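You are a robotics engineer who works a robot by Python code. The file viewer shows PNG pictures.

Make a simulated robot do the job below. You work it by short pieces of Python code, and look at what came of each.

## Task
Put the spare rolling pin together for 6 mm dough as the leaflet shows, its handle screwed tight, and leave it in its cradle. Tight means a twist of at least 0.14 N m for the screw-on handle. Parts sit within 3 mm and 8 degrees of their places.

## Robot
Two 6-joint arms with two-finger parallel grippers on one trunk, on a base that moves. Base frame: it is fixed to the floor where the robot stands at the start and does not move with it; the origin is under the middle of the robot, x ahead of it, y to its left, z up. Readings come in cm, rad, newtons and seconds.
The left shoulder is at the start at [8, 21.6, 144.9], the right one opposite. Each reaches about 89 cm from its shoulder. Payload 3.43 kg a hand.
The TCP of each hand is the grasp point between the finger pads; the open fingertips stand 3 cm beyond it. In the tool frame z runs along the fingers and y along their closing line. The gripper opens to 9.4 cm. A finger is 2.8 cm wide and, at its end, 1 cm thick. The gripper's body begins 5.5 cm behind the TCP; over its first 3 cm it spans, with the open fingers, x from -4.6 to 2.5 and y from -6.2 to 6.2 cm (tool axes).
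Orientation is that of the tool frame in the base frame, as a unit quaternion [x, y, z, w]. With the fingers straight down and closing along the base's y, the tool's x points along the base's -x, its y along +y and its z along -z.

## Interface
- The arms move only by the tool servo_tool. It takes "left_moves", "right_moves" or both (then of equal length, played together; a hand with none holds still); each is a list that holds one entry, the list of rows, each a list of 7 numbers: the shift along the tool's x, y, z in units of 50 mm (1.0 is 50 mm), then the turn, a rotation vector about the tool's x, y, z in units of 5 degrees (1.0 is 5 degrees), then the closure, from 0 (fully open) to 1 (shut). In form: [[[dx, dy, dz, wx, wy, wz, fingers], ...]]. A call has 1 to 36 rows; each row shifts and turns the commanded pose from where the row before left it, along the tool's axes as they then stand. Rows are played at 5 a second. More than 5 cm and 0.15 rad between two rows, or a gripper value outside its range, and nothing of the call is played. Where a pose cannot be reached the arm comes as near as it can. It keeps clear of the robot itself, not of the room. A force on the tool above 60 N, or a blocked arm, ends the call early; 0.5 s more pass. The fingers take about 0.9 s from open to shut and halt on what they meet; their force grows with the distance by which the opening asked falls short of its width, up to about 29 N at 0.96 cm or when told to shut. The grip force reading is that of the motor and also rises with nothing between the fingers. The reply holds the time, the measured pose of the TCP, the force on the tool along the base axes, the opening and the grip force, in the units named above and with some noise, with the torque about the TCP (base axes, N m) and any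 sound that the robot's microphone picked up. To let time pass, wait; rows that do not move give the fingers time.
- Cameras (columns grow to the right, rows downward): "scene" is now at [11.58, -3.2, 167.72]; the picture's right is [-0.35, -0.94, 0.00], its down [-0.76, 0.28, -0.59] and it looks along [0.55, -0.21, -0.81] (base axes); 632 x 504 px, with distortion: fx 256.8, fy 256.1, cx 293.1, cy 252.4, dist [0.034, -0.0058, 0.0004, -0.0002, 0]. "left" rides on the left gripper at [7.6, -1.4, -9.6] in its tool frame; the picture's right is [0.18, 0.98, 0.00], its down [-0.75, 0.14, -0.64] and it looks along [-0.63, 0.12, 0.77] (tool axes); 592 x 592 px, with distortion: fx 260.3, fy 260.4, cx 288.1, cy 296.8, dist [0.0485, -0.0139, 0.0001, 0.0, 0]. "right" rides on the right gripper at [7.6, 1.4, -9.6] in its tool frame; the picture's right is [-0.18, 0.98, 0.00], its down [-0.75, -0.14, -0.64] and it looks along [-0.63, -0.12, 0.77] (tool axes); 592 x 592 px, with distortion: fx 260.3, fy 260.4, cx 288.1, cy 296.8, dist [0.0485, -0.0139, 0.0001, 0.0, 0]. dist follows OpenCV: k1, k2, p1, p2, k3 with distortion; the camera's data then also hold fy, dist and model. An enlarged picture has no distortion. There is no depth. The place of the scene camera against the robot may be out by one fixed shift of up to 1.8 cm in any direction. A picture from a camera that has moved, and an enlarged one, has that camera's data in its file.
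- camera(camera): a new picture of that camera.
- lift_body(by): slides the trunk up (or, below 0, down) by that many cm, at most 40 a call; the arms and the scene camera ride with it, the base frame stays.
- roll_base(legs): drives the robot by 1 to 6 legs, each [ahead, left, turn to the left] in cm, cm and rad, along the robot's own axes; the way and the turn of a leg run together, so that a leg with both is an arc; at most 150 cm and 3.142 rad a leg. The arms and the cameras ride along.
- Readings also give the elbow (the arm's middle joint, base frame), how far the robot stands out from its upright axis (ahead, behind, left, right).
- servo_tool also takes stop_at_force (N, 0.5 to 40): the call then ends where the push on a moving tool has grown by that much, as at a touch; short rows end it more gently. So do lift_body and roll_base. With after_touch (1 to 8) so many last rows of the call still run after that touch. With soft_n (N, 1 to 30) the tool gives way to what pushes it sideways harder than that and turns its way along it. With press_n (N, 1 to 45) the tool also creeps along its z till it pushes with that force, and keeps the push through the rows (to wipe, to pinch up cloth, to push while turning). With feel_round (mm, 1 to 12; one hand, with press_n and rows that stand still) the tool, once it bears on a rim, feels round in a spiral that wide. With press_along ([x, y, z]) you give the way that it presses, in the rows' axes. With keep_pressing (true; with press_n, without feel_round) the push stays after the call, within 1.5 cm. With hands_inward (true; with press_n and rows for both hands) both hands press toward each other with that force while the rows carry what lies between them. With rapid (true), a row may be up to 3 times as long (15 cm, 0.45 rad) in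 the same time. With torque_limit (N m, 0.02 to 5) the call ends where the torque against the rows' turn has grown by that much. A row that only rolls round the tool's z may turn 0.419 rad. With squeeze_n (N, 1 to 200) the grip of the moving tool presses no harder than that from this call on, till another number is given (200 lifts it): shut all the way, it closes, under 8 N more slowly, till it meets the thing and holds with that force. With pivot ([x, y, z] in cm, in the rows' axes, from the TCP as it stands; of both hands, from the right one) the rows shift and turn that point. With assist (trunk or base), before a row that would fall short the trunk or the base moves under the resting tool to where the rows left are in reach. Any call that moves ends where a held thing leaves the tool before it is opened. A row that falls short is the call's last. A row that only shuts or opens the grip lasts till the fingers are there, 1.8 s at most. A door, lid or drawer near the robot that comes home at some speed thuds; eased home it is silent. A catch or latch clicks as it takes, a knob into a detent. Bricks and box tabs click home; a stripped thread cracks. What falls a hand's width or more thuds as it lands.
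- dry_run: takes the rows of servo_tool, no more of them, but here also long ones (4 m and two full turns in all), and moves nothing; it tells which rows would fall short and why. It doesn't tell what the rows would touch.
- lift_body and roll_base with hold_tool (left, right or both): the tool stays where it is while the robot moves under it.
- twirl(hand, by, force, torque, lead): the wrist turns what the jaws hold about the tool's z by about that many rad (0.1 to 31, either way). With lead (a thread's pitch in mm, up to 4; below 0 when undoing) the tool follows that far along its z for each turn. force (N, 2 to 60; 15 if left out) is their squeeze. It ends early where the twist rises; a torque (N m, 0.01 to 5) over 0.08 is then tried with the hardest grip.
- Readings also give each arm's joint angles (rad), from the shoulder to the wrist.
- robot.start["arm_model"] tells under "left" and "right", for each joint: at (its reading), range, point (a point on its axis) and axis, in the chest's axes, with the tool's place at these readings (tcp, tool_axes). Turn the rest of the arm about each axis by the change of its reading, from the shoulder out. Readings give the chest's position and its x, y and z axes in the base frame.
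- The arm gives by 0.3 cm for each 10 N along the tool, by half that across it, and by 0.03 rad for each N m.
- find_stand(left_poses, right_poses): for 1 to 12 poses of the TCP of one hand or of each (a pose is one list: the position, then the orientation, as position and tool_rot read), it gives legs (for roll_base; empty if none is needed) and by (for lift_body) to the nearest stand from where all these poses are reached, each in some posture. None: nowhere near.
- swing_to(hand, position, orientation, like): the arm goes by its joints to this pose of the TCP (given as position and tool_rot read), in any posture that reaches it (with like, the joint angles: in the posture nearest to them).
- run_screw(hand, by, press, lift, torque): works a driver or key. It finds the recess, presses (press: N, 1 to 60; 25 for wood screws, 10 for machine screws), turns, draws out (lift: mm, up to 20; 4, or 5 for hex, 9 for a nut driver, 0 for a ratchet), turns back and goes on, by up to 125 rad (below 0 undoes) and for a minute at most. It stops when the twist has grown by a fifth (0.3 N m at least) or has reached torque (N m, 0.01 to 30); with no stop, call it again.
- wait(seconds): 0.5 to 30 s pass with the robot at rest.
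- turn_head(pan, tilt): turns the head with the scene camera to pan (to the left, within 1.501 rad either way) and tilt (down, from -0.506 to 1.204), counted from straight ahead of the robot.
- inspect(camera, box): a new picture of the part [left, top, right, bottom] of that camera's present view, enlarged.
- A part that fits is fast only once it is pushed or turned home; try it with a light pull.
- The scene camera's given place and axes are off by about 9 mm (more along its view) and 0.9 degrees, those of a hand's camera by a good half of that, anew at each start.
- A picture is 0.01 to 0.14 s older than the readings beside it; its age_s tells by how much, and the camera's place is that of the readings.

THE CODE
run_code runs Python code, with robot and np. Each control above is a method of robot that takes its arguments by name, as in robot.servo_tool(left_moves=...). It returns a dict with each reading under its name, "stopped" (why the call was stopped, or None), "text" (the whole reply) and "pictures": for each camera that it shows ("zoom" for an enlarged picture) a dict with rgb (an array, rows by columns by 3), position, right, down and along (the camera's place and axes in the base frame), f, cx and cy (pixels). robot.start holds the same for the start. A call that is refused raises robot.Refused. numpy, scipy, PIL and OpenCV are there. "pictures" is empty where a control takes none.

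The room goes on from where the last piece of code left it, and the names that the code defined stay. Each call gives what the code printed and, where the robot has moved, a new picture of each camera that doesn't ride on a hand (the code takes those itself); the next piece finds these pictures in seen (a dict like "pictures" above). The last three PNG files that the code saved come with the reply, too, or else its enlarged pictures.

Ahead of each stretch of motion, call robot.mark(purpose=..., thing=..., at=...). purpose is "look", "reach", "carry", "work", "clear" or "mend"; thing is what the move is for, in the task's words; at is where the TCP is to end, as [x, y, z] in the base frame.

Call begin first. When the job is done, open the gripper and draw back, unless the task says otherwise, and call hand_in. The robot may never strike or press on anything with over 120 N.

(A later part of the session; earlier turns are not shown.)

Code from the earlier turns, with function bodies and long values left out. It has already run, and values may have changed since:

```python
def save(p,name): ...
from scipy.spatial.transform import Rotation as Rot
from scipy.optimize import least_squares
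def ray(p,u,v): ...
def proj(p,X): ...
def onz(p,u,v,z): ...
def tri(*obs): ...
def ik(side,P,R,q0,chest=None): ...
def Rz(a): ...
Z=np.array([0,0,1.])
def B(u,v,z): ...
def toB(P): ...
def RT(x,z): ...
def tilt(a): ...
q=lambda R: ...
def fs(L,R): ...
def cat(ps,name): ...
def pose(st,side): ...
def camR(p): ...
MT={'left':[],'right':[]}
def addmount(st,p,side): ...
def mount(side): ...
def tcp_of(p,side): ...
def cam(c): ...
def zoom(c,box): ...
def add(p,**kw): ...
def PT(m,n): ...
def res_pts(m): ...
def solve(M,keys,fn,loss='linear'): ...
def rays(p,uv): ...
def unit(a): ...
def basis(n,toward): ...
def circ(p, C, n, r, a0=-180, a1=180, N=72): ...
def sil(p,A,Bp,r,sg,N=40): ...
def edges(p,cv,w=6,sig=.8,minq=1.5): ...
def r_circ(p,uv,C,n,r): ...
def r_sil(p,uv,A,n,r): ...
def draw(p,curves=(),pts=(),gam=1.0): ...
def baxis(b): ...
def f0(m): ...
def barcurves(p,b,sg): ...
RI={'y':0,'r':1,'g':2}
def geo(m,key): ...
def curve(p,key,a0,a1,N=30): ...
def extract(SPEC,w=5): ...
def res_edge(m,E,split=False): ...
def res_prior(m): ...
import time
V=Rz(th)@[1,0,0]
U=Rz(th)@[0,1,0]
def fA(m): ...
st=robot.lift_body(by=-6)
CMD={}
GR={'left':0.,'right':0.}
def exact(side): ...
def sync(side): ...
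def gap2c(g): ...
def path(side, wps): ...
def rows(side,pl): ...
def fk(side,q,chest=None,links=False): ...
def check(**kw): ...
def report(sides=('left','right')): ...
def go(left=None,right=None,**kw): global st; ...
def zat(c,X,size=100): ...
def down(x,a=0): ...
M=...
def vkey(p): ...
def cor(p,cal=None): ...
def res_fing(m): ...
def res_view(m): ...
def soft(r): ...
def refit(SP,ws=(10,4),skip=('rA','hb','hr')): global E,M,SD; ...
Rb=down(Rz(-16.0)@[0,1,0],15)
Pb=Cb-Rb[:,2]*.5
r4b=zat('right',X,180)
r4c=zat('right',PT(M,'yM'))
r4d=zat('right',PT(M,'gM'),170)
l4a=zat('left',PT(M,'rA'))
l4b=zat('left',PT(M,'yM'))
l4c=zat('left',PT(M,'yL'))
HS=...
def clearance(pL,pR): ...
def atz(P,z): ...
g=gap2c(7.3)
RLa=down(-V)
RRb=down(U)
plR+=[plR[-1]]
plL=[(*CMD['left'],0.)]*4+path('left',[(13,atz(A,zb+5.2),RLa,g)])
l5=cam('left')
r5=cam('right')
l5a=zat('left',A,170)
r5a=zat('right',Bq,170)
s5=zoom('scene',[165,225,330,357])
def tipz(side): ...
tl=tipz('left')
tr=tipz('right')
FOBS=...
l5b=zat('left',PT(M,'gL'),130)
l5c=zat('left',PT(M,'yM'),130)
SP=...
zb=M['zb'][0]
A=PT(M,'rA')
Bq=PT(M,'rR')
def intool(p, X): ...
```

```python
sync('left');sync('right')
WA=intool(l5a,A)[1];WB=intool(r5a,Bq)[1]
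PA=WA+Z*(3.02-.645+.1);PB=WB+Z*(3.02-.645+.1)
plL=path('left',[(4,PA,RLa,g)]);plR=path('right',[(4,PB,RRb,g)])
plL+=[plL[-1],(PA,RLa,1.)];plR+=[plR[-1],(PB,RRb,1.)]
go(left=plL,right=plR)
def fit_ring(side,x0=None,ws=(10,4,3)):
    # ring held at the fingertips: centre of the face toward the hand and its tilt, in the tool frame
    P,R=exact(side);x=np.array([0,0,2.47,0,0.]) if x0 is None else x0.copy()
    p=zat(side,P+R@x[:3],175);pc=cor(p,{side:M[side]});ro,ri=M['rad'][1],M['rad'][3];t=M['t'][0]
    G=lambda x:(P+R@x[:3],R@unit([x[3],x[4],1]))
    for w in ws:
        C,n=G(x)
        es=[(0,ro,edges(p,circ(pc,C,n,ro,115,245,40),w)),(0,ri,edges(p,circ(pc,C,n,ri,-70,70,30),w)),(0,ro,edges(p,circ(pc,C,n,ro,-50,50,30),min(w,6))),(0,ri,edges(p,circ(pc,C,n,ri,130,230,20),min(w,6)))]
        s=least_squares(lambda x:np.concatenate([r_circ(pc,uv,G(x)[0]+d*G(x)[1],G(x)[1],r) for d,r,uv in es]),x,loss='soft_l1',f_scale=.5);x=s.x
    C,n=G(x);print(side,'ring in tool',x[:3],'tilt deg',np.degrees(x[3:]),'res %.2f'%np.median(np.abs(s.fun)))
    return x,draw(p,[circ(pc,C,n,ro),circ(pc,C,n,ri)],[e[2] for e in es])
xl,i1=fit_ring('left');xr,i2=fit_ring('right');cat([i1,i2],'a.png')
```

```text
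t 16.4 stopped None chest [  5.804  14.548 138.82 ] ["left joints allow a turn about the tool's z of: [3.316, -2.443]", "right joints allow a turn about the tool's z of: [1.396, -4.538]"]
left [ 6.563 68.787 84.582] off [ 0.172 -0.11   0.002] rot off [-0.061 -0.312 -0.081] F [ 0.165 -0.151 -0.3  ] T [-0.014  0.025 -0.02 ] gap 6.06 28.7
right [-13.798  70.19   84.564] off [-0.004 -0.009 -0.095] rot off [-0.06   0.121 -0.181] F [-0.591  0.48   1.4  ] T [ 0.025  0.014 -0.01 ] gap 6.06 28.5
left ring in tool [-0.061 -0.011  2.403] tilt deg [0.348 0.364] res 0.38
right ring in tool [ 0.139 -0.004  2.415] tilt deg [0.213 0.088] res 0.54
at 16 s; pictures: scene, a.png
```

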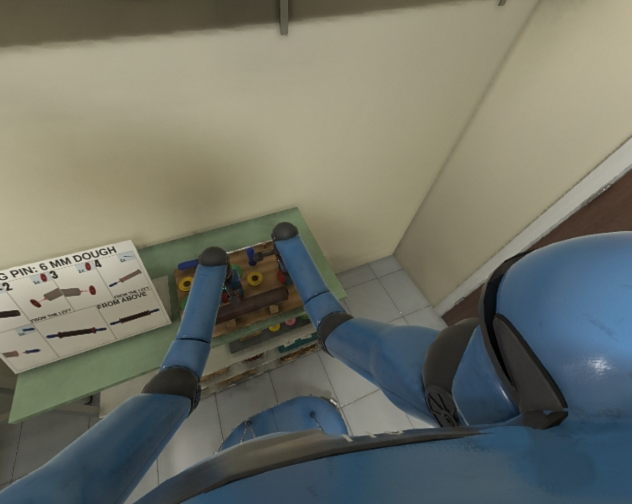

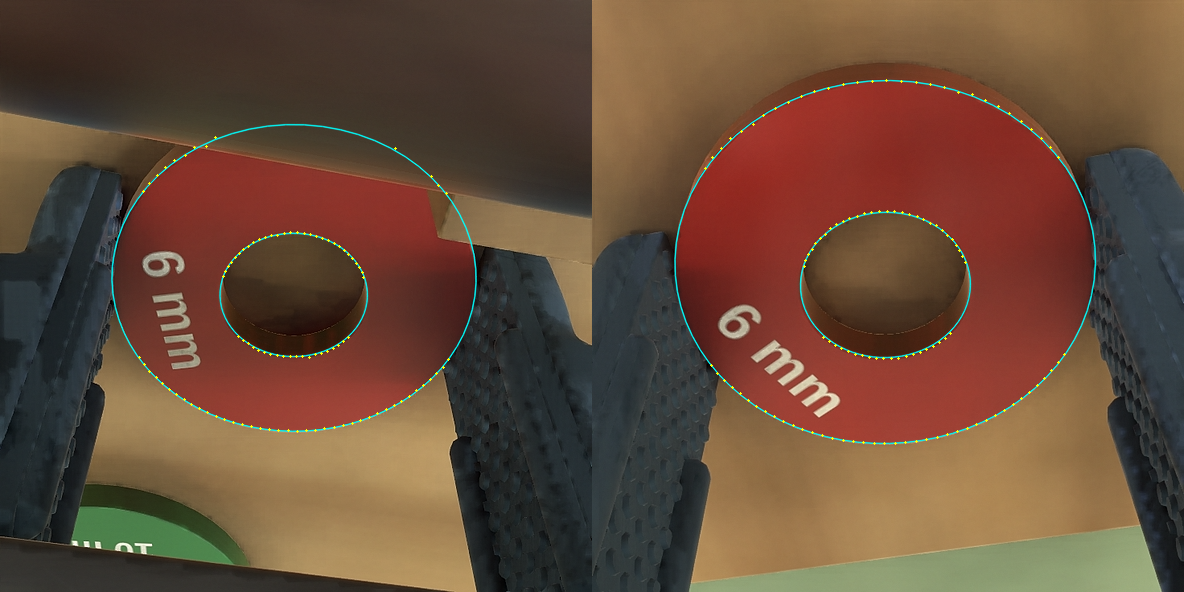

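```python
import itertools
def boxpts(x,y,z,n=(3,5,3)): return np.array(list(itertools.product(np.linspace(*x,n[0]),np.linspace(*y,n[1]),np.linspace(*z,n[2]))))
def handpts(side,gap,ring=False):
    sg=-1 if side=='left' else 1;h=gap/2;D={}
    D['fing']=(np.vstack([boxpts((-1.4,1.4),(s*h,s*(h+1)),(1,3),(3,2,2)) for s in (1,-1)]+[boxpts((-1.4,1.4),(s*h,s*(h+1.6)),(-5.5,1),(3,2,5)) for s in (1,-1)]),0)
    D['body']=(np.vstack([boxpts((-4.6,2.5),(-5,5),(-12,-5.5)),boxpts((-2.5,2.5),(-max(5,h+1.6),max(5,h+1.6)),(-8.5,-5.5))]),0)
    D['cam']=(np.array([[8.2,sg*1.5,-10.5]]),2.4);D['wrist']=(np.array([[0,0,-20.5],[0,0,-16]]),5.)
    if ring: t=np.linspace(0,6.28,24);D['ring']=(np.stack([3.1*np.cos(t),3.1*np.sin(t),0*t+3.05],1),0)
    return D
def sbox(p,lo,hi):
    d=np.maximum(np.array(lo)-p,p-np.array(hi));return np.linalg.norm(np.maximum(d,0),axis=1)+np.minimum(d.max(1),0)
def scyl(p,ax,c,r,lo,hi):
    o=[i for i in range(3) if i!=ax];d=np.stack([np.linalg.norm(p[:,o]-c,axis=1)-r,np.maximum(lo-p[:,ax],p[:,ax]-hi)],1);return np.linalg.norm(np.maximum(d,0),axis=1)+np.minimum(d.max(1),0)
def sleaf(p):
    n=unit([-26,15.3]);d=np.stack([26.2-p[:,0],(p[:,1:]-[67.3,80.4])@n,p[:,2]-106.5],1);return np.linalg.norm(np.maximum(d,0),axis=1)+np.minimum(d.max(1),0)
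ENV={'board':lambda p:sbox(p,(-20.7,57.6,70),(23.3,87.7,81.55)),'table':lambda p:sbox(p,(-29,55,70),(80,100,80.4)),'barrel':lambda p:scyl(p,0,(61.2,87.53),2.47,-10.85,13.4),'hub':lambda p:scyl(p,0,(61.2,87.53),1.2,-11.5,14.05),
 'posts':lambda p:np.minimum(sbox(p,(7.2,58,81),(9.8,64.4,87.6)),sbox(p,(-7,58,81),(-4.4,64.4,87.6))),'leaf':sleaf,'handle':lambda p:scyl(p,2,(-4.3,80.2),1.6,81,90.1),
 'rings':lambda p:np.min([scyl(p,2,toB(PT(M,n))[:2],M['rad'][RI[n[0]]],81,82.2) for n in ('gL','gM','yL','yM')],0)}
def envclear(side,pl,gap=None,ring=False,lim=2.5):
    res={}
    for i,(P,R,g_) in enumerate(pl):
        for hn,(pts,r) in handpts(side,gap if gap is not None else 9.4*(1-g_),ring).items():
            w=toB(P+pts@R.T)
            for en,f in ENV.items():
                d=f(w).min()-r
                if d<res.get((hn,en),(lim,0))[0]: res[(hn,en)]=(round(float(d),1),i+1)
    print(side,res)
sync('left');sync('right')
NB=Rz(-16.0)@[0,1,0];Cb=M['bar'][:3].copy();hh=M['dim'][1]+M['dim'][2]
RLh=RT(Z,-NB);RRh=RT(Z,NB)
def slerp(Ra,Rb_,s): return Ra@Rot.from_rotvec(s*Rot.from_matrix(Ra.T@Rb_).as_rotvec()).as_matrix()
PLp=Cb+NB*(hh+1.8+3.05);PRp=Cb-NB*(hh+1.8+3.05)
plL=path('left',[(3,B(7.2,68.8,87),slerp(RLa,RLh,.06),1),(11,B(16.5,66.5,90),slerp(RLa,RLh,.55),1),(20,PLp,RLh,1)])
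plR=path('right',[(3,B(-14.1,70.2,86.8),slerp(RRb,RRh,.06),1),(11,B(-17,66,89.3),slerp(RRb,RRh,.55),1),(20,PRp,RRh,1)])
envclear('left',plL[1:],6.1,True);envclear('right',plR[1:],6.1,True);print(clearance(plL,plR));check(left=plL,right=plR)
```

```text
left {('fing', 'board'): (1.4, 1), ('ring', 'board'): (1.4, 1), ('ring', 'posts'): (0.1, 6), ('fing', 'posts'): (2.1, 4), ('ring', 'barrel'): (-0.1, 8), ('fing', 'barrel'): (0.8, 7), ('ring', 'hub'): (1.0, 9), ('fing', 'hub'): (1.4, 8), ('wrist', 'leaf'): (0.8, 12), ('body', 'leaf'): (-0.4, 13), ('body', 'board'): (1.8, 19), ('wrist', 'table'): (2.1, 19)}
right {('fing', 'board'): (1.4, 1), ('ring', 'board'): (1.3, 1), ('ring', 'table'): (2.5, 1), ('fing', 'hub'): (2.0, 14), ('ring', 'barrel'): (2.1, 13), ('ring', 'hub'): (1.9, 13), ('fing', 'barrel'): (2.5, 16), ('body', 'board'): (1.8, 19)}
[ 3.984  4.824  5.944  7.797 10.768 14.594 18.879 22.083 24.156 25.87  26.982 27.701 28.39  29.035 29.62  30.13  30.554 30.881 31.108 31.23 ]
left qmin [-0.4    0.282  0.     0.825  0.023 -1.932  0.426] qmax [ 0.317  0.458  0.     1.233  1.429 -1.634  1.087] err 0.00 step 1.62 cm 0.151 rad
right qmin [-0.045  0.321  0.     0.509  0.021 -1.975  0.922] qmax [ 0.484  0.472  0.     1.405  1.281 -1.671  1.608] err 0.00 step 0.93 cm 0.114 rad
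every row is in reach
at 16 s; pictures: scene
```

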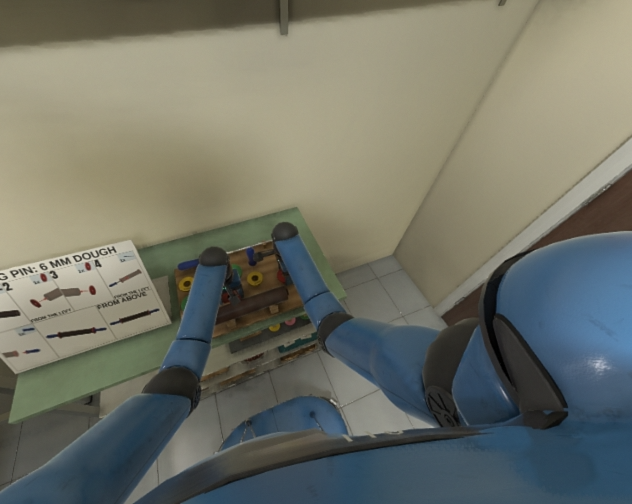

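```python
def Rv(axis,deg): return Rot.from_rotvec(unit(axis)*np.radians(deg)).as_matrix()
def Lrot(p,y): return Rv(V,-p)@Rz(y)@RLa
print(np.degrees(Rot.from_matrix(Lrot(90,90).T@RLh).magnitude()))
plL=path('left',[(3,B(7.6,69,86.7),Lrot(2,8),1),(7,B(13,68.8,88.5),Lrot(15,34),1),(11,B(18.2,66.3,89.3),Lrot(36,58),1),(15,B(19.6,62.8,89.1),Lrot(63,77),1),(21,PLp,RLh,1)])
plR=path('right',[(3,B(-14.1,70.2,86.8),slerp(RRb,RRh,.06),1),(11,B(-17,66,89.3),slerp(RRb,RRh,.52),1),(21,PRp,RRh,1)])
plL+=[plL[-1]];plR+=[plR[-1]]
envclear('left',plL[1:],6.1,True);envclear('right',plR[1:],6.1,True);print(clearance(plL,plR).min());check(left=plL,right=plR)
P,R=exact('left');p=zat('scene',P+9*Z,120);P2,R2=exact('right');p2=zat('scene',P2+9*Z,120)
cat([draw(p,pts=[proj(cor(p),P+handpts('left',6.1)['body'][0]@R.T)]),draw(p2,pts=[proj(cor(p2),P2+handpts('right',6.1)['body'][0]@R2.T)])],'a.png')
```

```text
0.14999999999999578
left {('fing', 'board'): (1.3, 1), ('fing', 'table'): (2.5, 1), ('ring', 'board'): (1.3, 1), ('ring', 'table'): (2.4, 1), ('ring', 'posts'): (1.4, 4), ('fing', 'barrel'): (2.3, 5), ('ring', 'barrel'): (1.2, 9), ('ring', 'hub'): (1.5, 12), ('body', 'leaf'): (2.2, 21), ('body', 'board'): (1.8, 21), ('wrist', 'table'): (2.1, 20)}
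right {('fing', 'board'): (1.4, 1), ('ring', 'board'): (1.3, 1), ('ring', 'table'): (2.5, 1), ('fing', 'hub'): (2.0, 14), ('ring', 'barrel'): (2.1, 12), ('ring', 'hub'): (1.8, 14), ('fing', 'barrel'): (2.5, 17), ('body', 'board'): (1.8, 21)}
4.040533242378873
left qmin [-0.403  0.173  0.     0.825  0.01  -1.845  0.443] qmax [ 0.317  0.429  0.     1.513  1.429 -1.625  1.177] err 0.00 step 1.68 cm 0.159 rad
right qmin [-0.045  0.313  0.     0.509  0.021 -1.975  0.922] qmax [ 0.484  0.472  0.     1.41   1.281 -1.671  1.608] err 0.00 step 0.93 cm 0.106 rad
every row is in reach
at 16 s; pictures: scene, a.png
```

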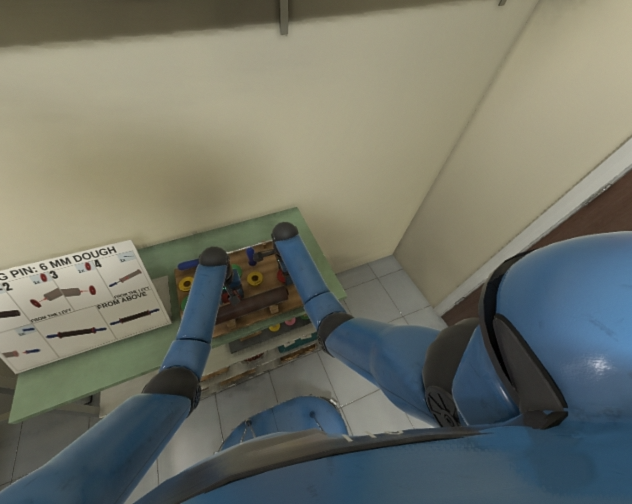

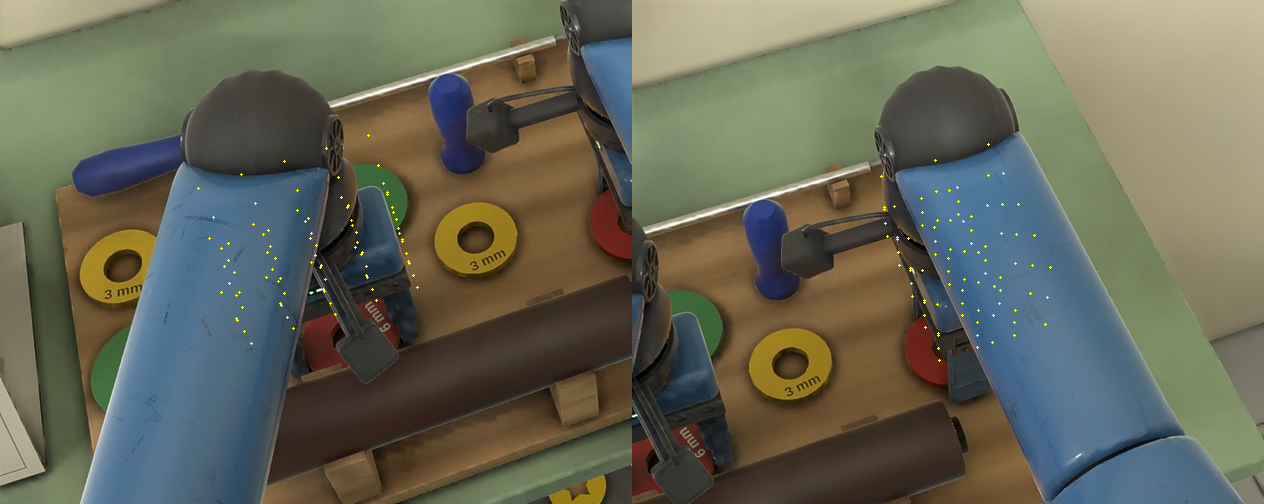

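```python
plL=path('left',[(3,B(7.6,69,86.7),Lrot(2,8),1),(7.5,B(13,68.8,88.5),Lrot(15,34),1),(12,B(18.2,66.3,89.3),Lrot(36,58),1),(16.5,B(19.6,62.8,89.1),Lrot(63,77),1),(22,PLp,RLh,1)])
plR=path('right',[(3,B(-14.1,70.2,86.8),slerp(RRb,RRh,.06),1),(12,B(-17,66,89.3),slerp(RRb,RRh,.54),1),(22,PRp,RRh,1)])
plL+=[plL[-1]];plR+=[plR[-1]];check(left=plL,right=plR)
robot.mark(purpose='carry',thing='the two 6 mm rings',at=PLp.tolist())
go(left=plL,right=plR)
xl,i1=fit_ring('left',xl);xr,i2=fit_ring('right',xr);cat([i1,i2],'a.png')
l6=cam('left');r6=cam('right')
l6a=zat('left',Cb+NB*12.1+1.5*Z,190);r6a=zat('right',Cb-NB*12.1+1.5*Z,190)
cat([draw(l6a,barcurves(l6a,M['bar'],1),gam=.6),draw(r6a,barcurves(r6a,M['bar'],-1),gam=.6)],'b.png')
s6=zoom('scene',[115,215,365,414]);save(s6,'c.png')
```

```text
left qmin [-0.403  0.171  0.     0.825  0.01  -1.845  0.443] qmax [ 0.317  0.429  0.     1.514  1.429 -1.625  1.177] err 0.00 step 1.49 cm 0.137 rad
right qmin [-0.044  0.319  0.     0.509  0.021 -1.975  0.922] qmax [ 0.484  0.472  0.     1.406  1.281 -1.671  1.608] err 0.00 step 0.94 cm 0.098 rad
every row is in reach
t 21.1 stopped None chest [  5.793  14.582 138.82 ] ["left joints allow a turn about the tool's z of: [4.014, -1.92]", "right joints allow a turn about the tool's z of: [2.094, -3.84]"]
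left [18.915 61.242 87.65 ] off [0.006 0.017 0.123] rot off [0.082 0.243 0.177] F [-0.248  0.59  -0.1  ] T [-0.022 -0.004  0.   ] gap 6.06 28.6
right [-16.656  61.059  87.602] off [-0.336 -0.073  0.075] rot off [ 0.143 -0.123  0.152] F [-0.247 -0.138 -0.3  ] T [0.008 0.029 0.02 ] gap 6.06 29.5
left ring in tool [-0.087 -0.01   2.442] tilt deg [0.194 0.612] res 0.27
right ring in tool [ 0.145 -0.007  2.408] tilt deg [0.034 0.148] res 0.24
at 21 s; pictures: scene, a.png, b.png, c.png
```

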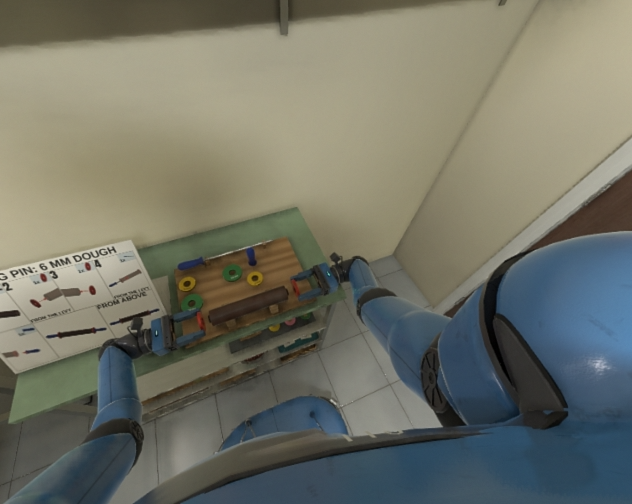

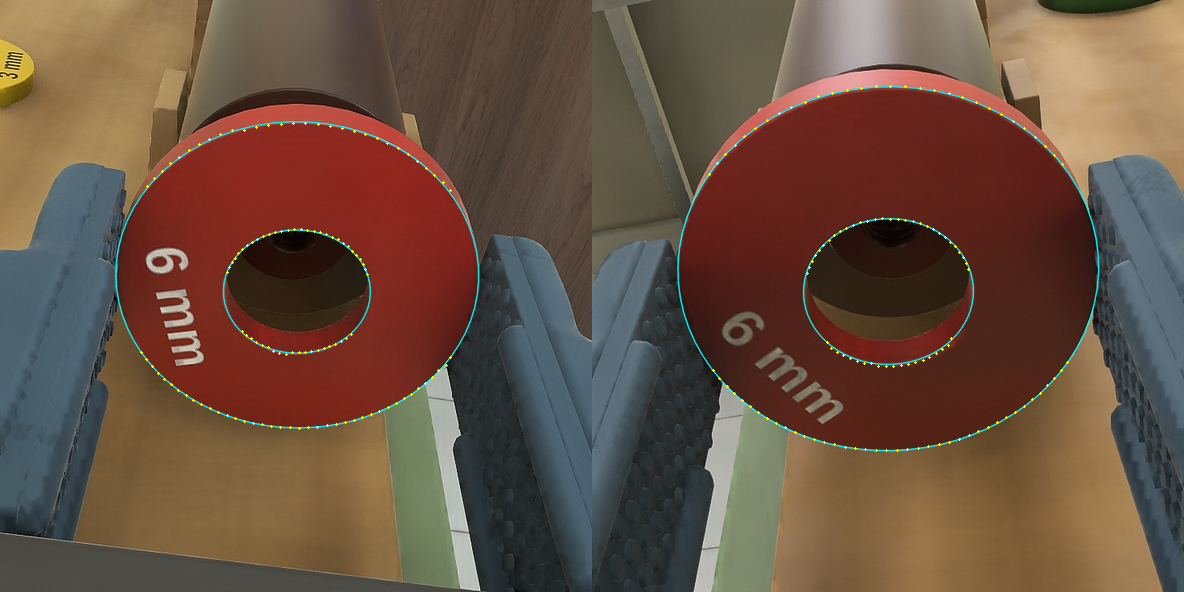

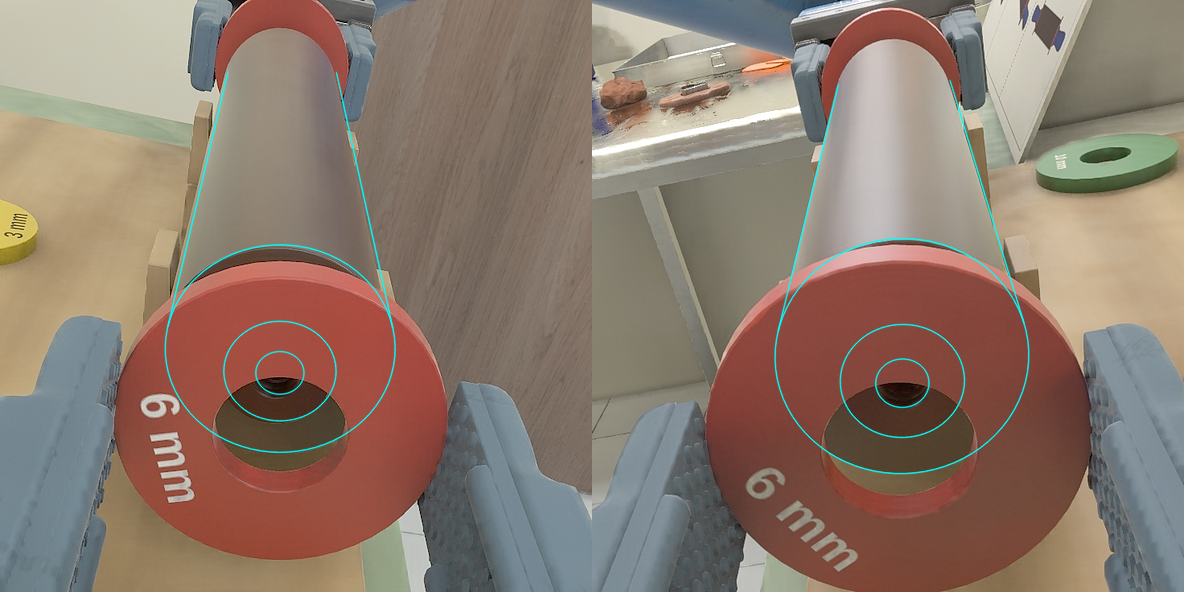

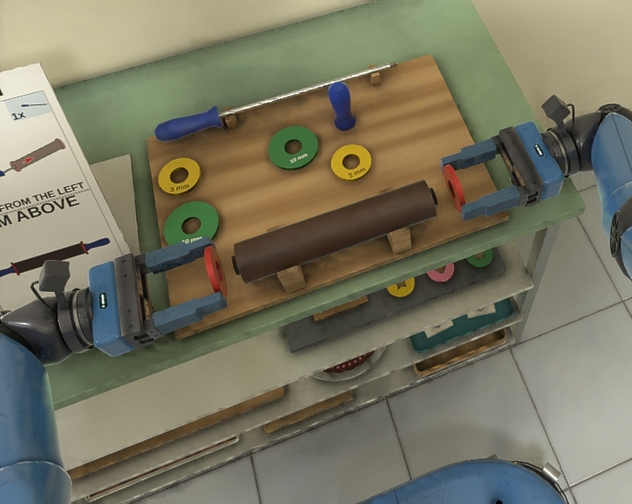

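```python
_geo0=geo
def geo(m,key):
    k=key[0]
    if k[0]=='R':  # upright ring: centre, yaw, pitch; key[2] = which face (+1 left)
        b=m[key[1]];n=baxis(b);return b[:3]+key[2]*n*m['t'][0]/2,n,m['rad'][1] if k=='Ro' else m['rad'][3]
    return _geo0(m,key)
def ringworld(side,x):
    P,R=exact(side);n=R@unit([x[3],x[4],1]);c=P+R@x[:3]+n*M['t'][0]/2;n=n*np.sign(n@U)
    return np.r_[c,np.degrees(np.arctan2(-n[0],n[1])),np.degrees(np.arcsin(n[2]))]
M['gA6']=ringworld('left',xl);M['gB6']=ringworld('right',xr);M['bar2']=M['bar'].copy()
l6b=zat('left',M['gB6'][:3]+Z);r6b=zat('right',M['gA6'][:3]+Z)
l6c=zat('left',Cb+NB*12.1);r6c=zat('right',Cb-NB*12.1)
s6a=zat('scene',Cb+NB*8);s6b=zat('scene',Cb-NB*8+3*V)
l6d=zat('left',PT(M,'yM'));r6d=zat('right',PT(M,'yM'));r6e=zat('right',PT(M,'gL'));l6e=zat('left',PT(M,'gM'),130)
SP=[]
for pa,pb,pc_,me,ot,sg in ((l6a,l6b,l6c,'gA6','gB6',1),(r6a,r6b,r6c,'gB6','gA6',-1)):
    SP+=[(pa,('Ro',me,sg),100,260),(pc_,('Ri',me,sg),-70,70),(pc_,('Ro',me,-sg),-45,45),(pc_,('Ri',me,-sg),135,225),
         (pc_,('face','bar2',sg),-18,18),(pc_,('hub','bar2',sg),135,225),(pa,('sil','bar2',1),-8,6*sg+2) ,(pa,('sil','bar2',-1),-8,6*sg+2),
         (pb,('Ro',ot,sg),-70,70),(pb,('face','bar2',-sg),-70,70)]
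SP=[(p,k,-7,7) if k[0]=='sil' else (p,k,a,b) for p,k,a,b in SP]
SP+=[(r6c,('face','bar2',-1),155,205),(l6c,('face','bar2',1),155,205)]
for p,n in ((l6d,'yM'),(r6d,'yM'),(r6e,'gL'),(l6e,'gM'),(s6b,'yM')): SP+=[(p,('ro',n),100,260),(p,('ri',n),-70,70)]
for p,a,b in ((s6a,9,11.5),(s6a,-4,4),(s6b,-11.5,-9),(s6b,-4,4)): SP+=[(p,('sil','bar2',1),a,b),(p,('sil','bar2',-1),a,b)]
SP+=[(s6a,('Ro','gA6',1),-50,50),(s6a,('Ro','gA6',-1),120,240),(s6b,('Ro','gB6',-1),-50,50),(s6b,('Ro','gB6',1),120,240),(s6a,('face','bar2',1),35,75),(s6a,('face','bar2',1),-75,-35),(s6b,('face','bar2',-1),35,75),(s6b,('face','bar2',-1),-75,-35)]
_rp=res_prior
def res_prior(m): return np.r_[_rp(m),[m[k][4]/.05 for k in m if k.startswith('bar')],[(m[k][2]-m['bar'][2])/.03 for k in m if k.startswith('bar')]]
t0=time.time();refit(SP,ws=(9,4),skip=('hb','hr'));print(time.time()-t0)
def offs(k,bk):
    b=M[bk];n=baxis(b);d=M[k][:3]-b[:3];return np.array([d@n,d@np.cross(n,Z),d@np.cross(np.cross(n,Z),n)]),M[k][3:]-b[3:]
print(M['bar2'],toB(M['bar2'][:3]));print(offs('gA6','bar2'),offs('gB6','bar2'))
def show(ps,name,gam=.6): cat([draw(p,[curve(q_,k,a,b) for q_,k,a,b in SP if q_ is p],gam=gam) for p in ps],name)
show([l6b,r6b],'a.png');show([l6c,r6c],'b.png',.5);show([s6a,s6b],'c.png')
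```

```text
scene [ 1.28  -0.8   -0.986 -0.012  0.009  0.   ] [0.132 0.101 0.104 0.001 0.001 0.001]
left [-0.103 -0.05  -0.958 -0.008 -0.    -0.002] [0.013 0.025 0.042 0.001 0.001 0.001]
right [-0.246 -0.04   0.957  0.001  0.01   0.006] [0.012 0.024 0.038 0.001 0.001 0.001]
zb [81.609] [0.036]
t [0.639] [0.005]
fing [1.377 0.083 2.994] [0.007 0.013 0.038]
bar [ 59.25  -15.425  87.441 -16.128   0.01 ] [0.024 0.027 0.04  0.044 0.024]
dim [ 2.476 12.009  0.658  1.175  0.505] [0.003 0.015 0.009 0.005 0.008]
rad [2.794 3.087 3.491 1.26 ] [0.004 0.004 0.005 0.002]
l Ro gA6 1 24 0.3 0.3 | l Ri gA6 1 24 -0.2 0.3 | l Ro gA6 -1 24 0.1 0.7 | l Ri gA6 -1 24 0.1 0.1 | l face bar2 1 24 -0.7 1.9 | l hub bar2 1 24 -0.2 0.2 | l sil bar2 1 12 0.8 0.8 | l sil bar2 -1 12 0.7 0.6 | l Ro gB6 1 24 1.0 1.0 | l face bar2 -1 24 -1.0 0.7 | r Ro gB6 -1 18 -0.3 0.5 | r Ri gB6 -1 24 0.3 0.7 | r Ro gB6 1 23 -0.3 0.4 | r Ri gB6 1 24 0.1 0.4 | r face bar2 -1 24 0.6 1.2 | r hub bar2 -1 24 0.1 0.2 | r sil bar2 1 12 0.4 0.7 | r sil bar2 -1 12 0.8 0.2 | r Ro gA6 -1 24 0.4 0.9 | r face bar2 1 24 -0.1 0.4 | r face bar2 -1 24 0.2 0.2 | l face bar2 1 24 -0.2 0.2 | l ro yM 24 -0.2 0.2 | l ri yM 24 0.0 0.1 | r ro yM 24 0.1 0.3 | r ri yM 24 -0.0 0.2 | r ro gL 24 -0.2 1.1 | r ri gL 24 0.3 0.5 | l ro gM 24 -0.2 0.2 | l ri gM 24 -0.4 0.2 | s ro yM 24 0.1 0.1 | s ri yM 24 -0.1 0.1 | s sil bar2 1 12 -0.2 0.1 | s sil bar2 -1 12 1.4 1.1 | s sil bar2 1 12 -0.5 0.1 | s sil bar2 -1 12 -0.9 0.7 | s sil bar2 1 12 -0.2 0.1 | s sil bar2 -1 12 -0.0 1.3 | s sil bar2 1 12 0.0 0.1 | s sil bar2 -1 12 -1.1 1.0 | s Ro gA6 1 23 0.1 0.2 | s Ro gA6 -1 24 0.7 0.5 | s Ro gB6 -1 24 -0.1 0.6 | s Ro gB6 1 24 0.1 0.5 | s face bar2 1 24 0.2 0.1 | s face bar2 1 24 0.3 0.1 | s face bar2 -1 24 0.0 0.2 | s face bar2 -1 24 0.0 0.1 | 
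[-0.125  1.183  0.645 -1.353 -0.126 -0.184 -0.935  0.066 -0.971 -0.111  0.487  0.31  -0.437 -0.202  0.314  0.206  0.089  0.435 -0.357  0.004 -0.091  0.004
 -0.709  0.043 -0.093  0.093  0.453 -0.535] med 0.2157209956848823
66.16177153587341
[ 59.283 -15.417  87.399 -16.082  -0.036] [ 1.36  61.24  87.399]
(array([14.873, -0.067,  0.182]), array([-0.081,  0.107])) (array([-15.348,  -0.031,   0.337]), array([0.152, 0.344]))
at 21 s; pictures: a.png, b.png, c.png
```

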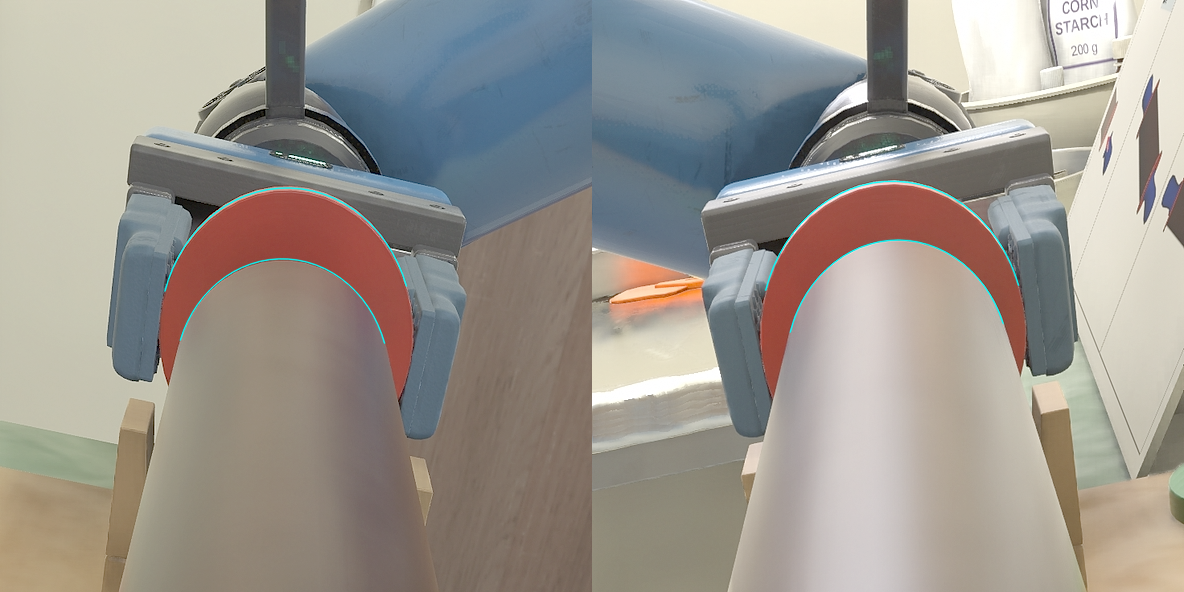

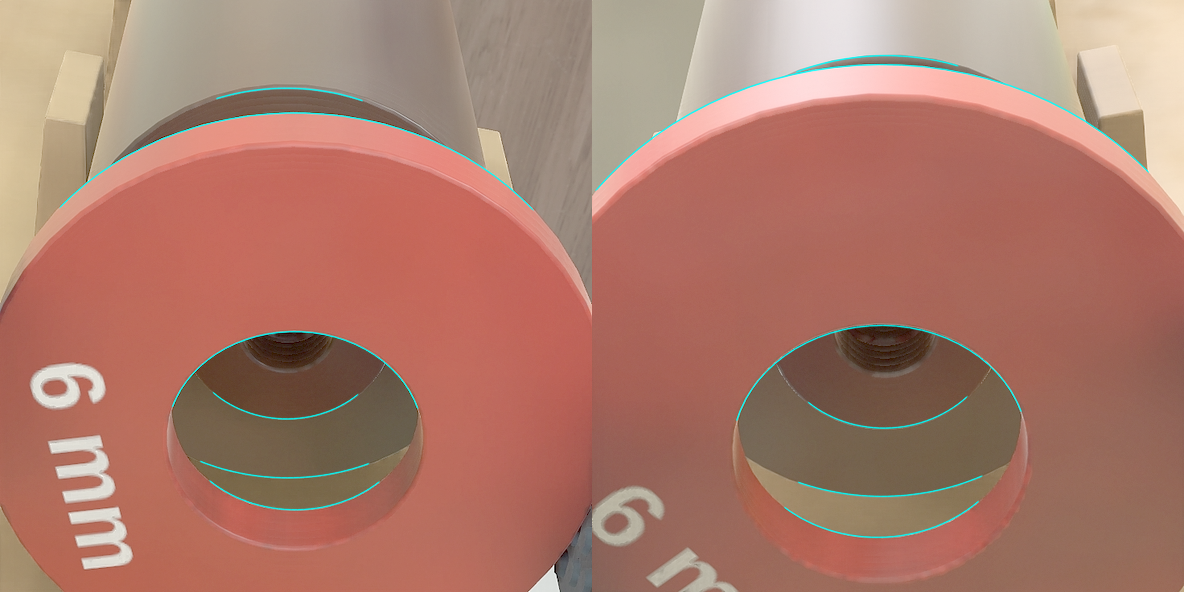

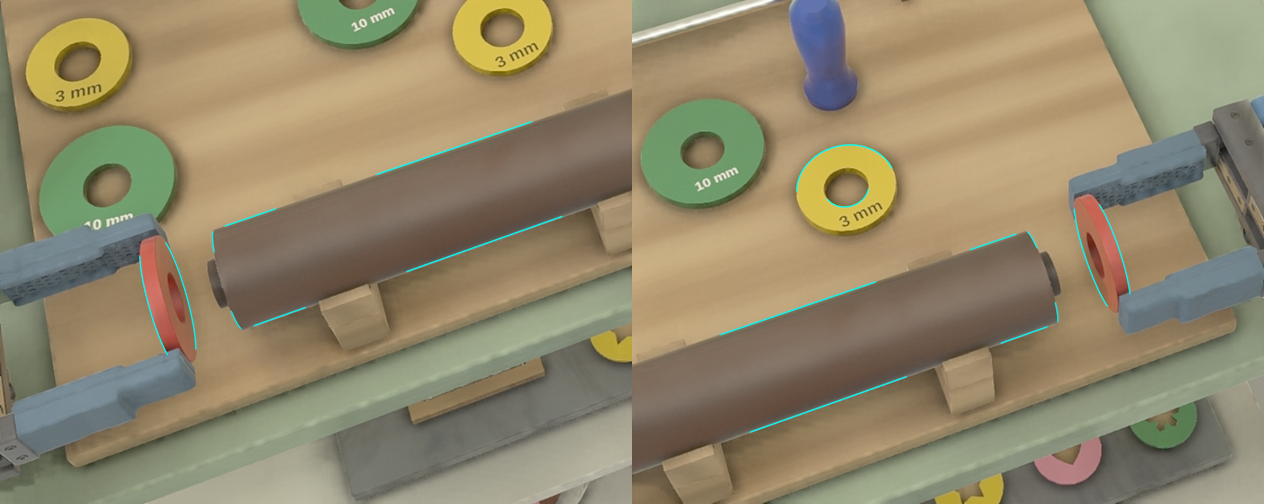

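```python
sync('left');sync('right')
Cb=M['bar2'][:3].copy();NB=baxis(M['bar2']);hl=M['dim'][1];hh=hl+M['dim'][2];tt=M['t'][0]
oA=CMD['left'][1].T@(M['gA6'][:3]-CMD['left'][0]);oB=CMD['right'][1].T@(M['gB6'][:3]-CMD['right'][0])
VB=np.cross(NB,Z)
def rel(X): d=X-Cb;return np.array([d@NB,d@VB,d@np.cross(VB,NB)])
def ringpos():
    o=[]
    for s_,o_ in (('left',oA),('right',oB)):
        P,R=exact(s_);o.append(rel(P+R@o_))
    print('rings',*o);return o
RL=CMD['left'][1];RR=CMD['right'][1]
PL=Cb+NB*(hh+tt/2+.2)-RL@oA;PR=Cb-NB*(hh+tt/2+.35)-RR@oB
robot.mark(purpose='carry',thing='left 6 mm ring',at=(Cb+NB*(hl+tt/2)-RL@oA).tolist())
plL=path('left',[(2,PL+NB*.9,RL,1),(5,PL,RL,1)]);plR=path('right',[(2,PR-NB*1.1,RR,1),(5,PR,RR,1)])
go(left=plL,right=plR);ringpos()
l7a=zat('left',Cb+NB*12.8);r7a=zat('right',Cb-NB*12.8);l7b=zat('left',Cb-NB*13+Z);r7b=zat('right',Cb+NB*13+Z)
cat([draw(l7a,gam=.5),draw(r7a,gam=.5)],'a.png')
```

```text
t 22.5 stopped None chest [  5.797  14.56  138.82 ] ["left joints allow a turn about the tool's z of: [4.014, -1.92]", "right joints allow a turn about the tool's z of: [2.094, -3.84]"]
left [17.192 61.332 87.477] off [-0.036  0.03   0.008] rot off [-0.074  0.127 -0.053] F [-0.095 -0.701  0.   ] T [-0.007  0.012 -0.02 ] gap 6.06 28.7
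right [-14.58   61.346  87.135] off [ 0.065  0.248 -0.129] rot off [-0.106 -0.204 -0.038] F [0.534 0.784 0.   ] T [ 0.021 -0.037 -0.01 ] gap 6.06 28.6
rings [13.15   0.028  0.002] [-13.27    0.249  -0.138]
at 23 s; pictures: scene, a.png
```

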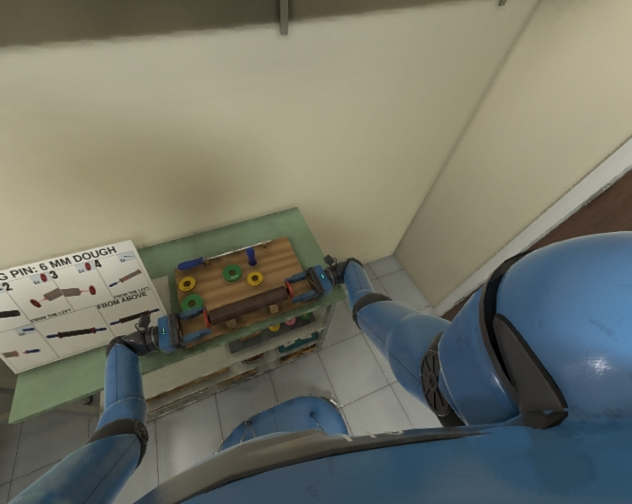

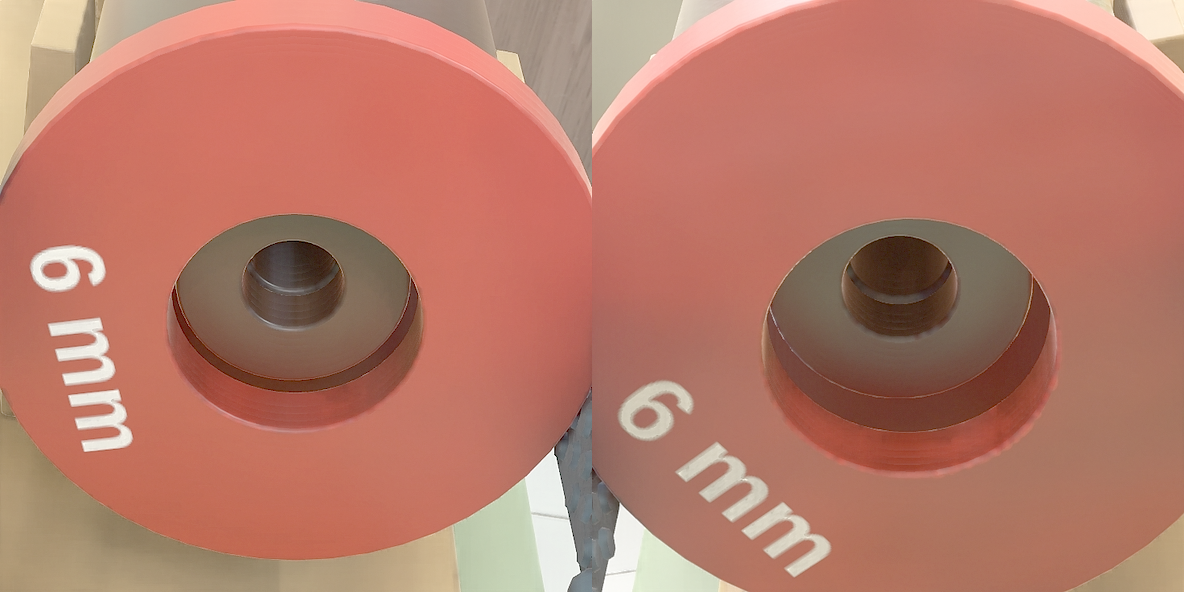

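```python
robot.mark(purpose='work',thing='left 6 mm ring',at=(Cb+NB*(hl+tt/2)-RL@oA).tolist())
PL=Cb+NB*(hl+tt/2-.03)-RL@oA
go(left=path('left',[(5,PL,RL,1)]),stop_at_force=5);ringpos()
def localfit(ws=(12,4)):
    global SP
    for k,s_,o_,k0 in (('gA','left',oA,'gA6'),('gB','right',oB,'gB6')):
        P,R=exact(s_);M[k]=np.r_[P+R@o_,M[k0][3:]]
    M.setdefault('bar3',M['bar2'].copy());M0=dict(M)
    la=zat('left',M['gA'][:3],110);ra=zat('right',M['gB'][:3],125);lb=zat('left',M['gB'][:3]+Z);rb=zat('right',M['gA'][:3]+Z)
    lc=zat('left',Cb+3*NB);rc=zat('right',Cb-3*NB);sa=zat('scene',Cb+NB*8);sb=zat('scene',Cb-NB*8+3*V)
    SP=[]
    for pa,pb,me,ot,sg in ((la,lb,'gA','gB',1),(ra,rb,'gB','gA',-1)):
        SP+=[(pa,('Ro',me,sg),100,260),(pa,('Ri',me,sg),-70,70),(pa,('Ro',me,-sg),-45,45),(pa,('bore','bar3',sg),-80,80),(pb,('Ro',ot,sg),-70,70),(pb,('face','bar3',-sg),-70,70)]
    SP+=[(sb,('ro','yM'),100,260),(sb,('ri','yM'),-70,70),(sa,('sil','bar3',1),-4,4),(sa,('sil','bar3',1),9,11),(sb,('sil','bar3',1),-11,-9),(sa,('Ro','gA',1),-50,50),(sb,('Ro','gB',-1),-50,50)]
    vk=[vkey(p) for p in (la,ra,sa)]
    for k in vk: M.setdefault(k,np.zeros(6))
    for w in ws:
        E2=extract(SP,w)
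        m,sd,s=solve(M,['gA','gB','bar3']+vk,lambda m:np.r_[res_view({k:m[k] for k in vk}),soft(res_edge(m,E2))*.6,(m['bar3'][2]-M['bar2'][2])/.1,(m['bar3'][3:]-M['bar2'][3:])/.3,(m['gA']-M0['gA'])/[.3,.3,.3,.5,.5],(m['gB']-M0['gB'])/[.3,.3,.3,.5,.5]]);M.update(m)
    print('barrel moved',rel(M['bar3'][:3]),M['bar3'][3:],'A',offs('gA','bar3'),'B',offs('gB','bar3'),'res %.2f'%np.median(np.abs(res_edge(M,E2))))
    print([M[k][:3] for k in vk])
    show([la,ra],'a.png',.5);show([lb,rb],'b.png');cat([draw(sa,gam=.7),draw(sb,gam=.7)],'c.png')
localfit()
```

```text
t 23.7 stopped None chest [  5.804  14.548 138.82 ] ["left joints allow a turn about the tool's z of: [4.014, -1.92]"]
left [16.477 61.285 87.511] off [ 0.136 -0.013  0.042] rot off [-0.043  0.163 -0.04 ] F [-0.055 -0.192 -0.9  ] T [ 0.005  0.019 -0.03 ] gap 6.06 28.6
right [-14.584  61.332  87.125] off [ 0.062  0.235 -0.139] rot off [-0.092 -0.207 -0.027] F [ 0.289 -0.082 -0.6  ] T [-0.006  0.054 -0.01 ] gap 6.06 29.1
rings [12.435 -0.015  0.035] [-13.273   0.235  -0.148]
barrel moved [-0.038  0.025 -0.078] [-16.126   0.006] A (array([12.453,  0.017,  0.042]), array([0.007, 0.501])) B (array([-13.336,   0.06 ,  -0.05 ]), array([ 0.086, -0.102])) res 0.26
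[array([-0.063,  0.048,  0.038]), array([-0.056,  0.085, -0.082]), array([ 0.003, -0.016, -0.088])]
at 24 s; pictures: scene, a.png, b.png, c.png
```

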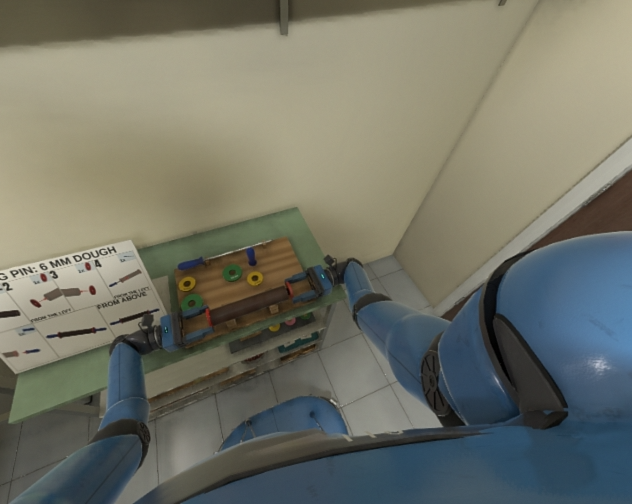

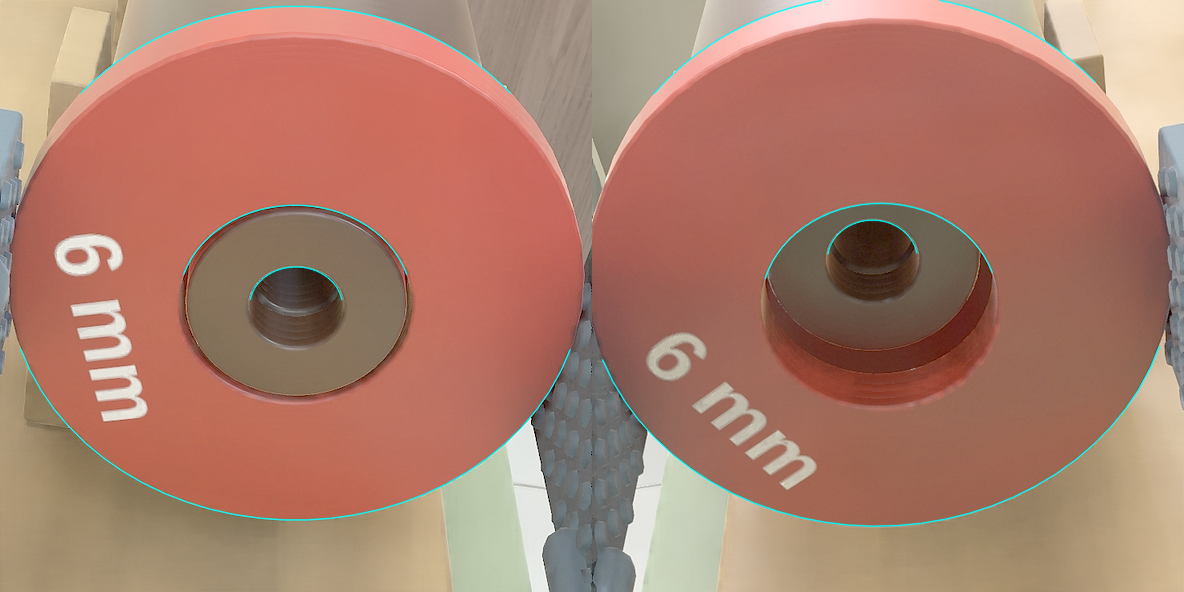

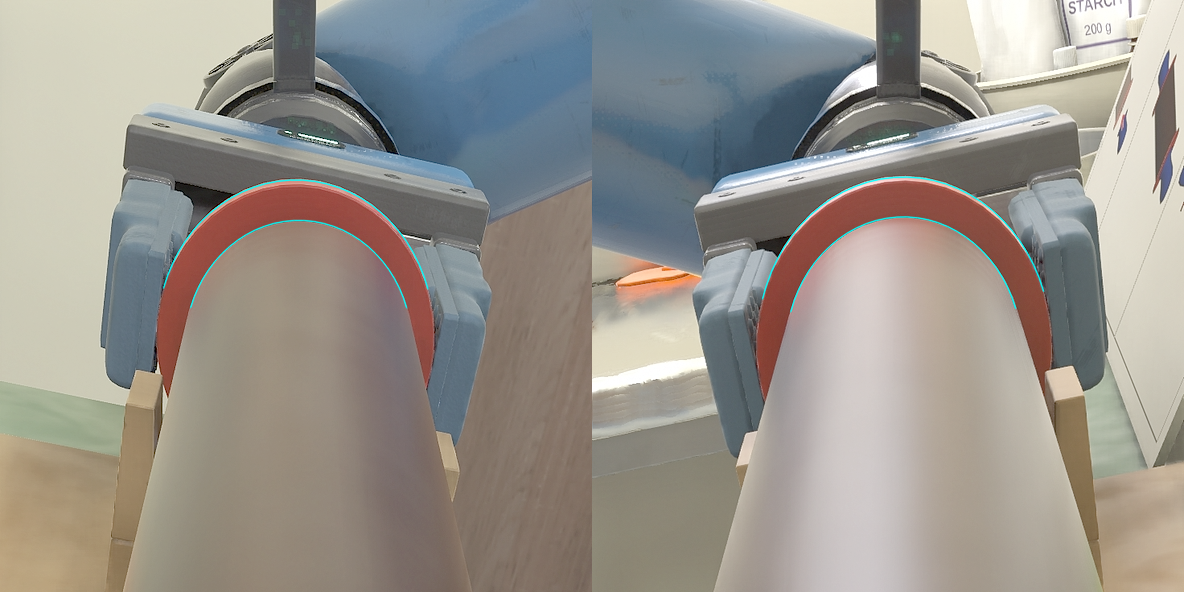

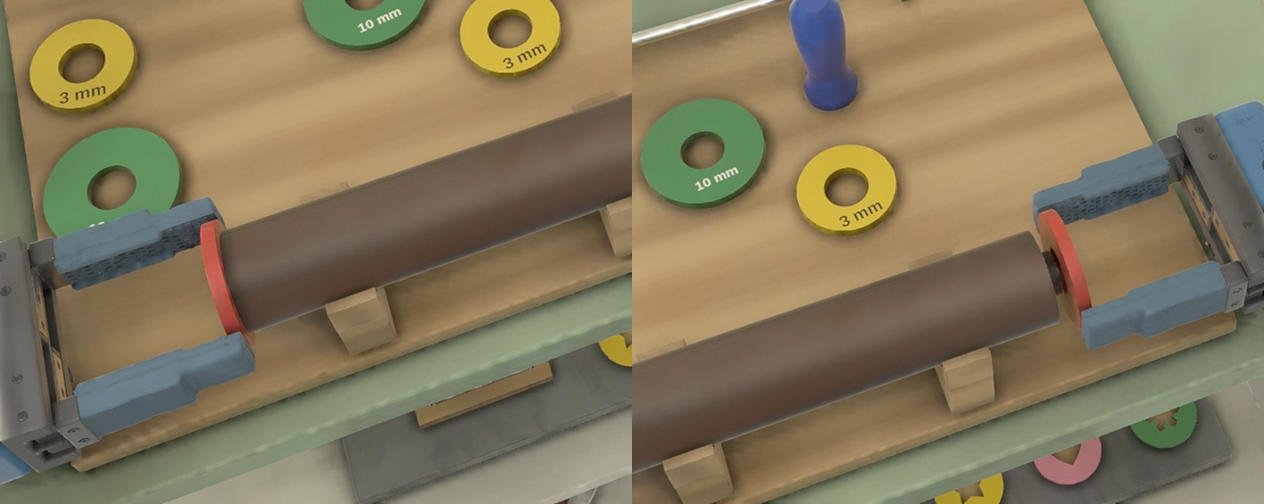

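```python
P0=CMD['right'][0];c_=-.07*VB+.05*Z
PR=P0+c_+NB*1.25
robot.mark(purpose='work',thing='right 6 mm ring',at=PR.tolist())
go(right=path('right',[(1.5,P0+c_+NB*.2,RR,1),(8,PR,RR,1)]),left=path('left',[(5,None,None,1),(8,CMD['left'][0]-NB*.2,RL,1)]),stop_at_force=5);ringpos()
localfit()
```

```text
t 25.7 stopped stopped in row 7 (right hand): the force on the tool changed by as much as was asked; the commanded pose now lies on the row's line, as far along as the tool got chest [  5.829  14.562 138.82 ] ["left joints allow a turn about the tool's z of: [4.014, -1.745]", "right joints allow a turn about the tool's z of: [1.92, -3.84]", "stopped in row 7 (right hand): the force on the tool changed by as much as was asked; the commanded pose now lies on the row's line, as far along as the tool got"]
left [16.484 61.421 87.499] off [0.344 0.124 0.03 ] rot off [-0.056  0.174 -0.032] F [ 1.167  0.084 -0.6  ] T [0.04 0.03 0.01] gap 6.06 28.5
right [-13.601  61.202  87.214] off [-0.206  0.169 -0.099] rot off [ 0.031 -0.17   0.045] F [0.068 0.604 0.6  ] T [0.049 0.028 0.02 ] gap 6.06 28.3
rings [12.444  0.121  0.022] [-12.291   0.098  -0.057]
barrel moved [ 0.027  0.039 -0.031] [-16.181   0.021] A (array([12.444,  0.014, -0.03 ]), array([0.094, 0.181])) B (array([-12.46 ,   0.029,  -0.038]), array([0.113, 0.212])) res 0.34
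[array([0.047, 0.092, 0.03 ]), array([ 0.041,  0.118, -0.108]), array([-0.   , -0.017, -0.095])]
at 26 s; pictures: scene, a.png, b.png, c.png
```

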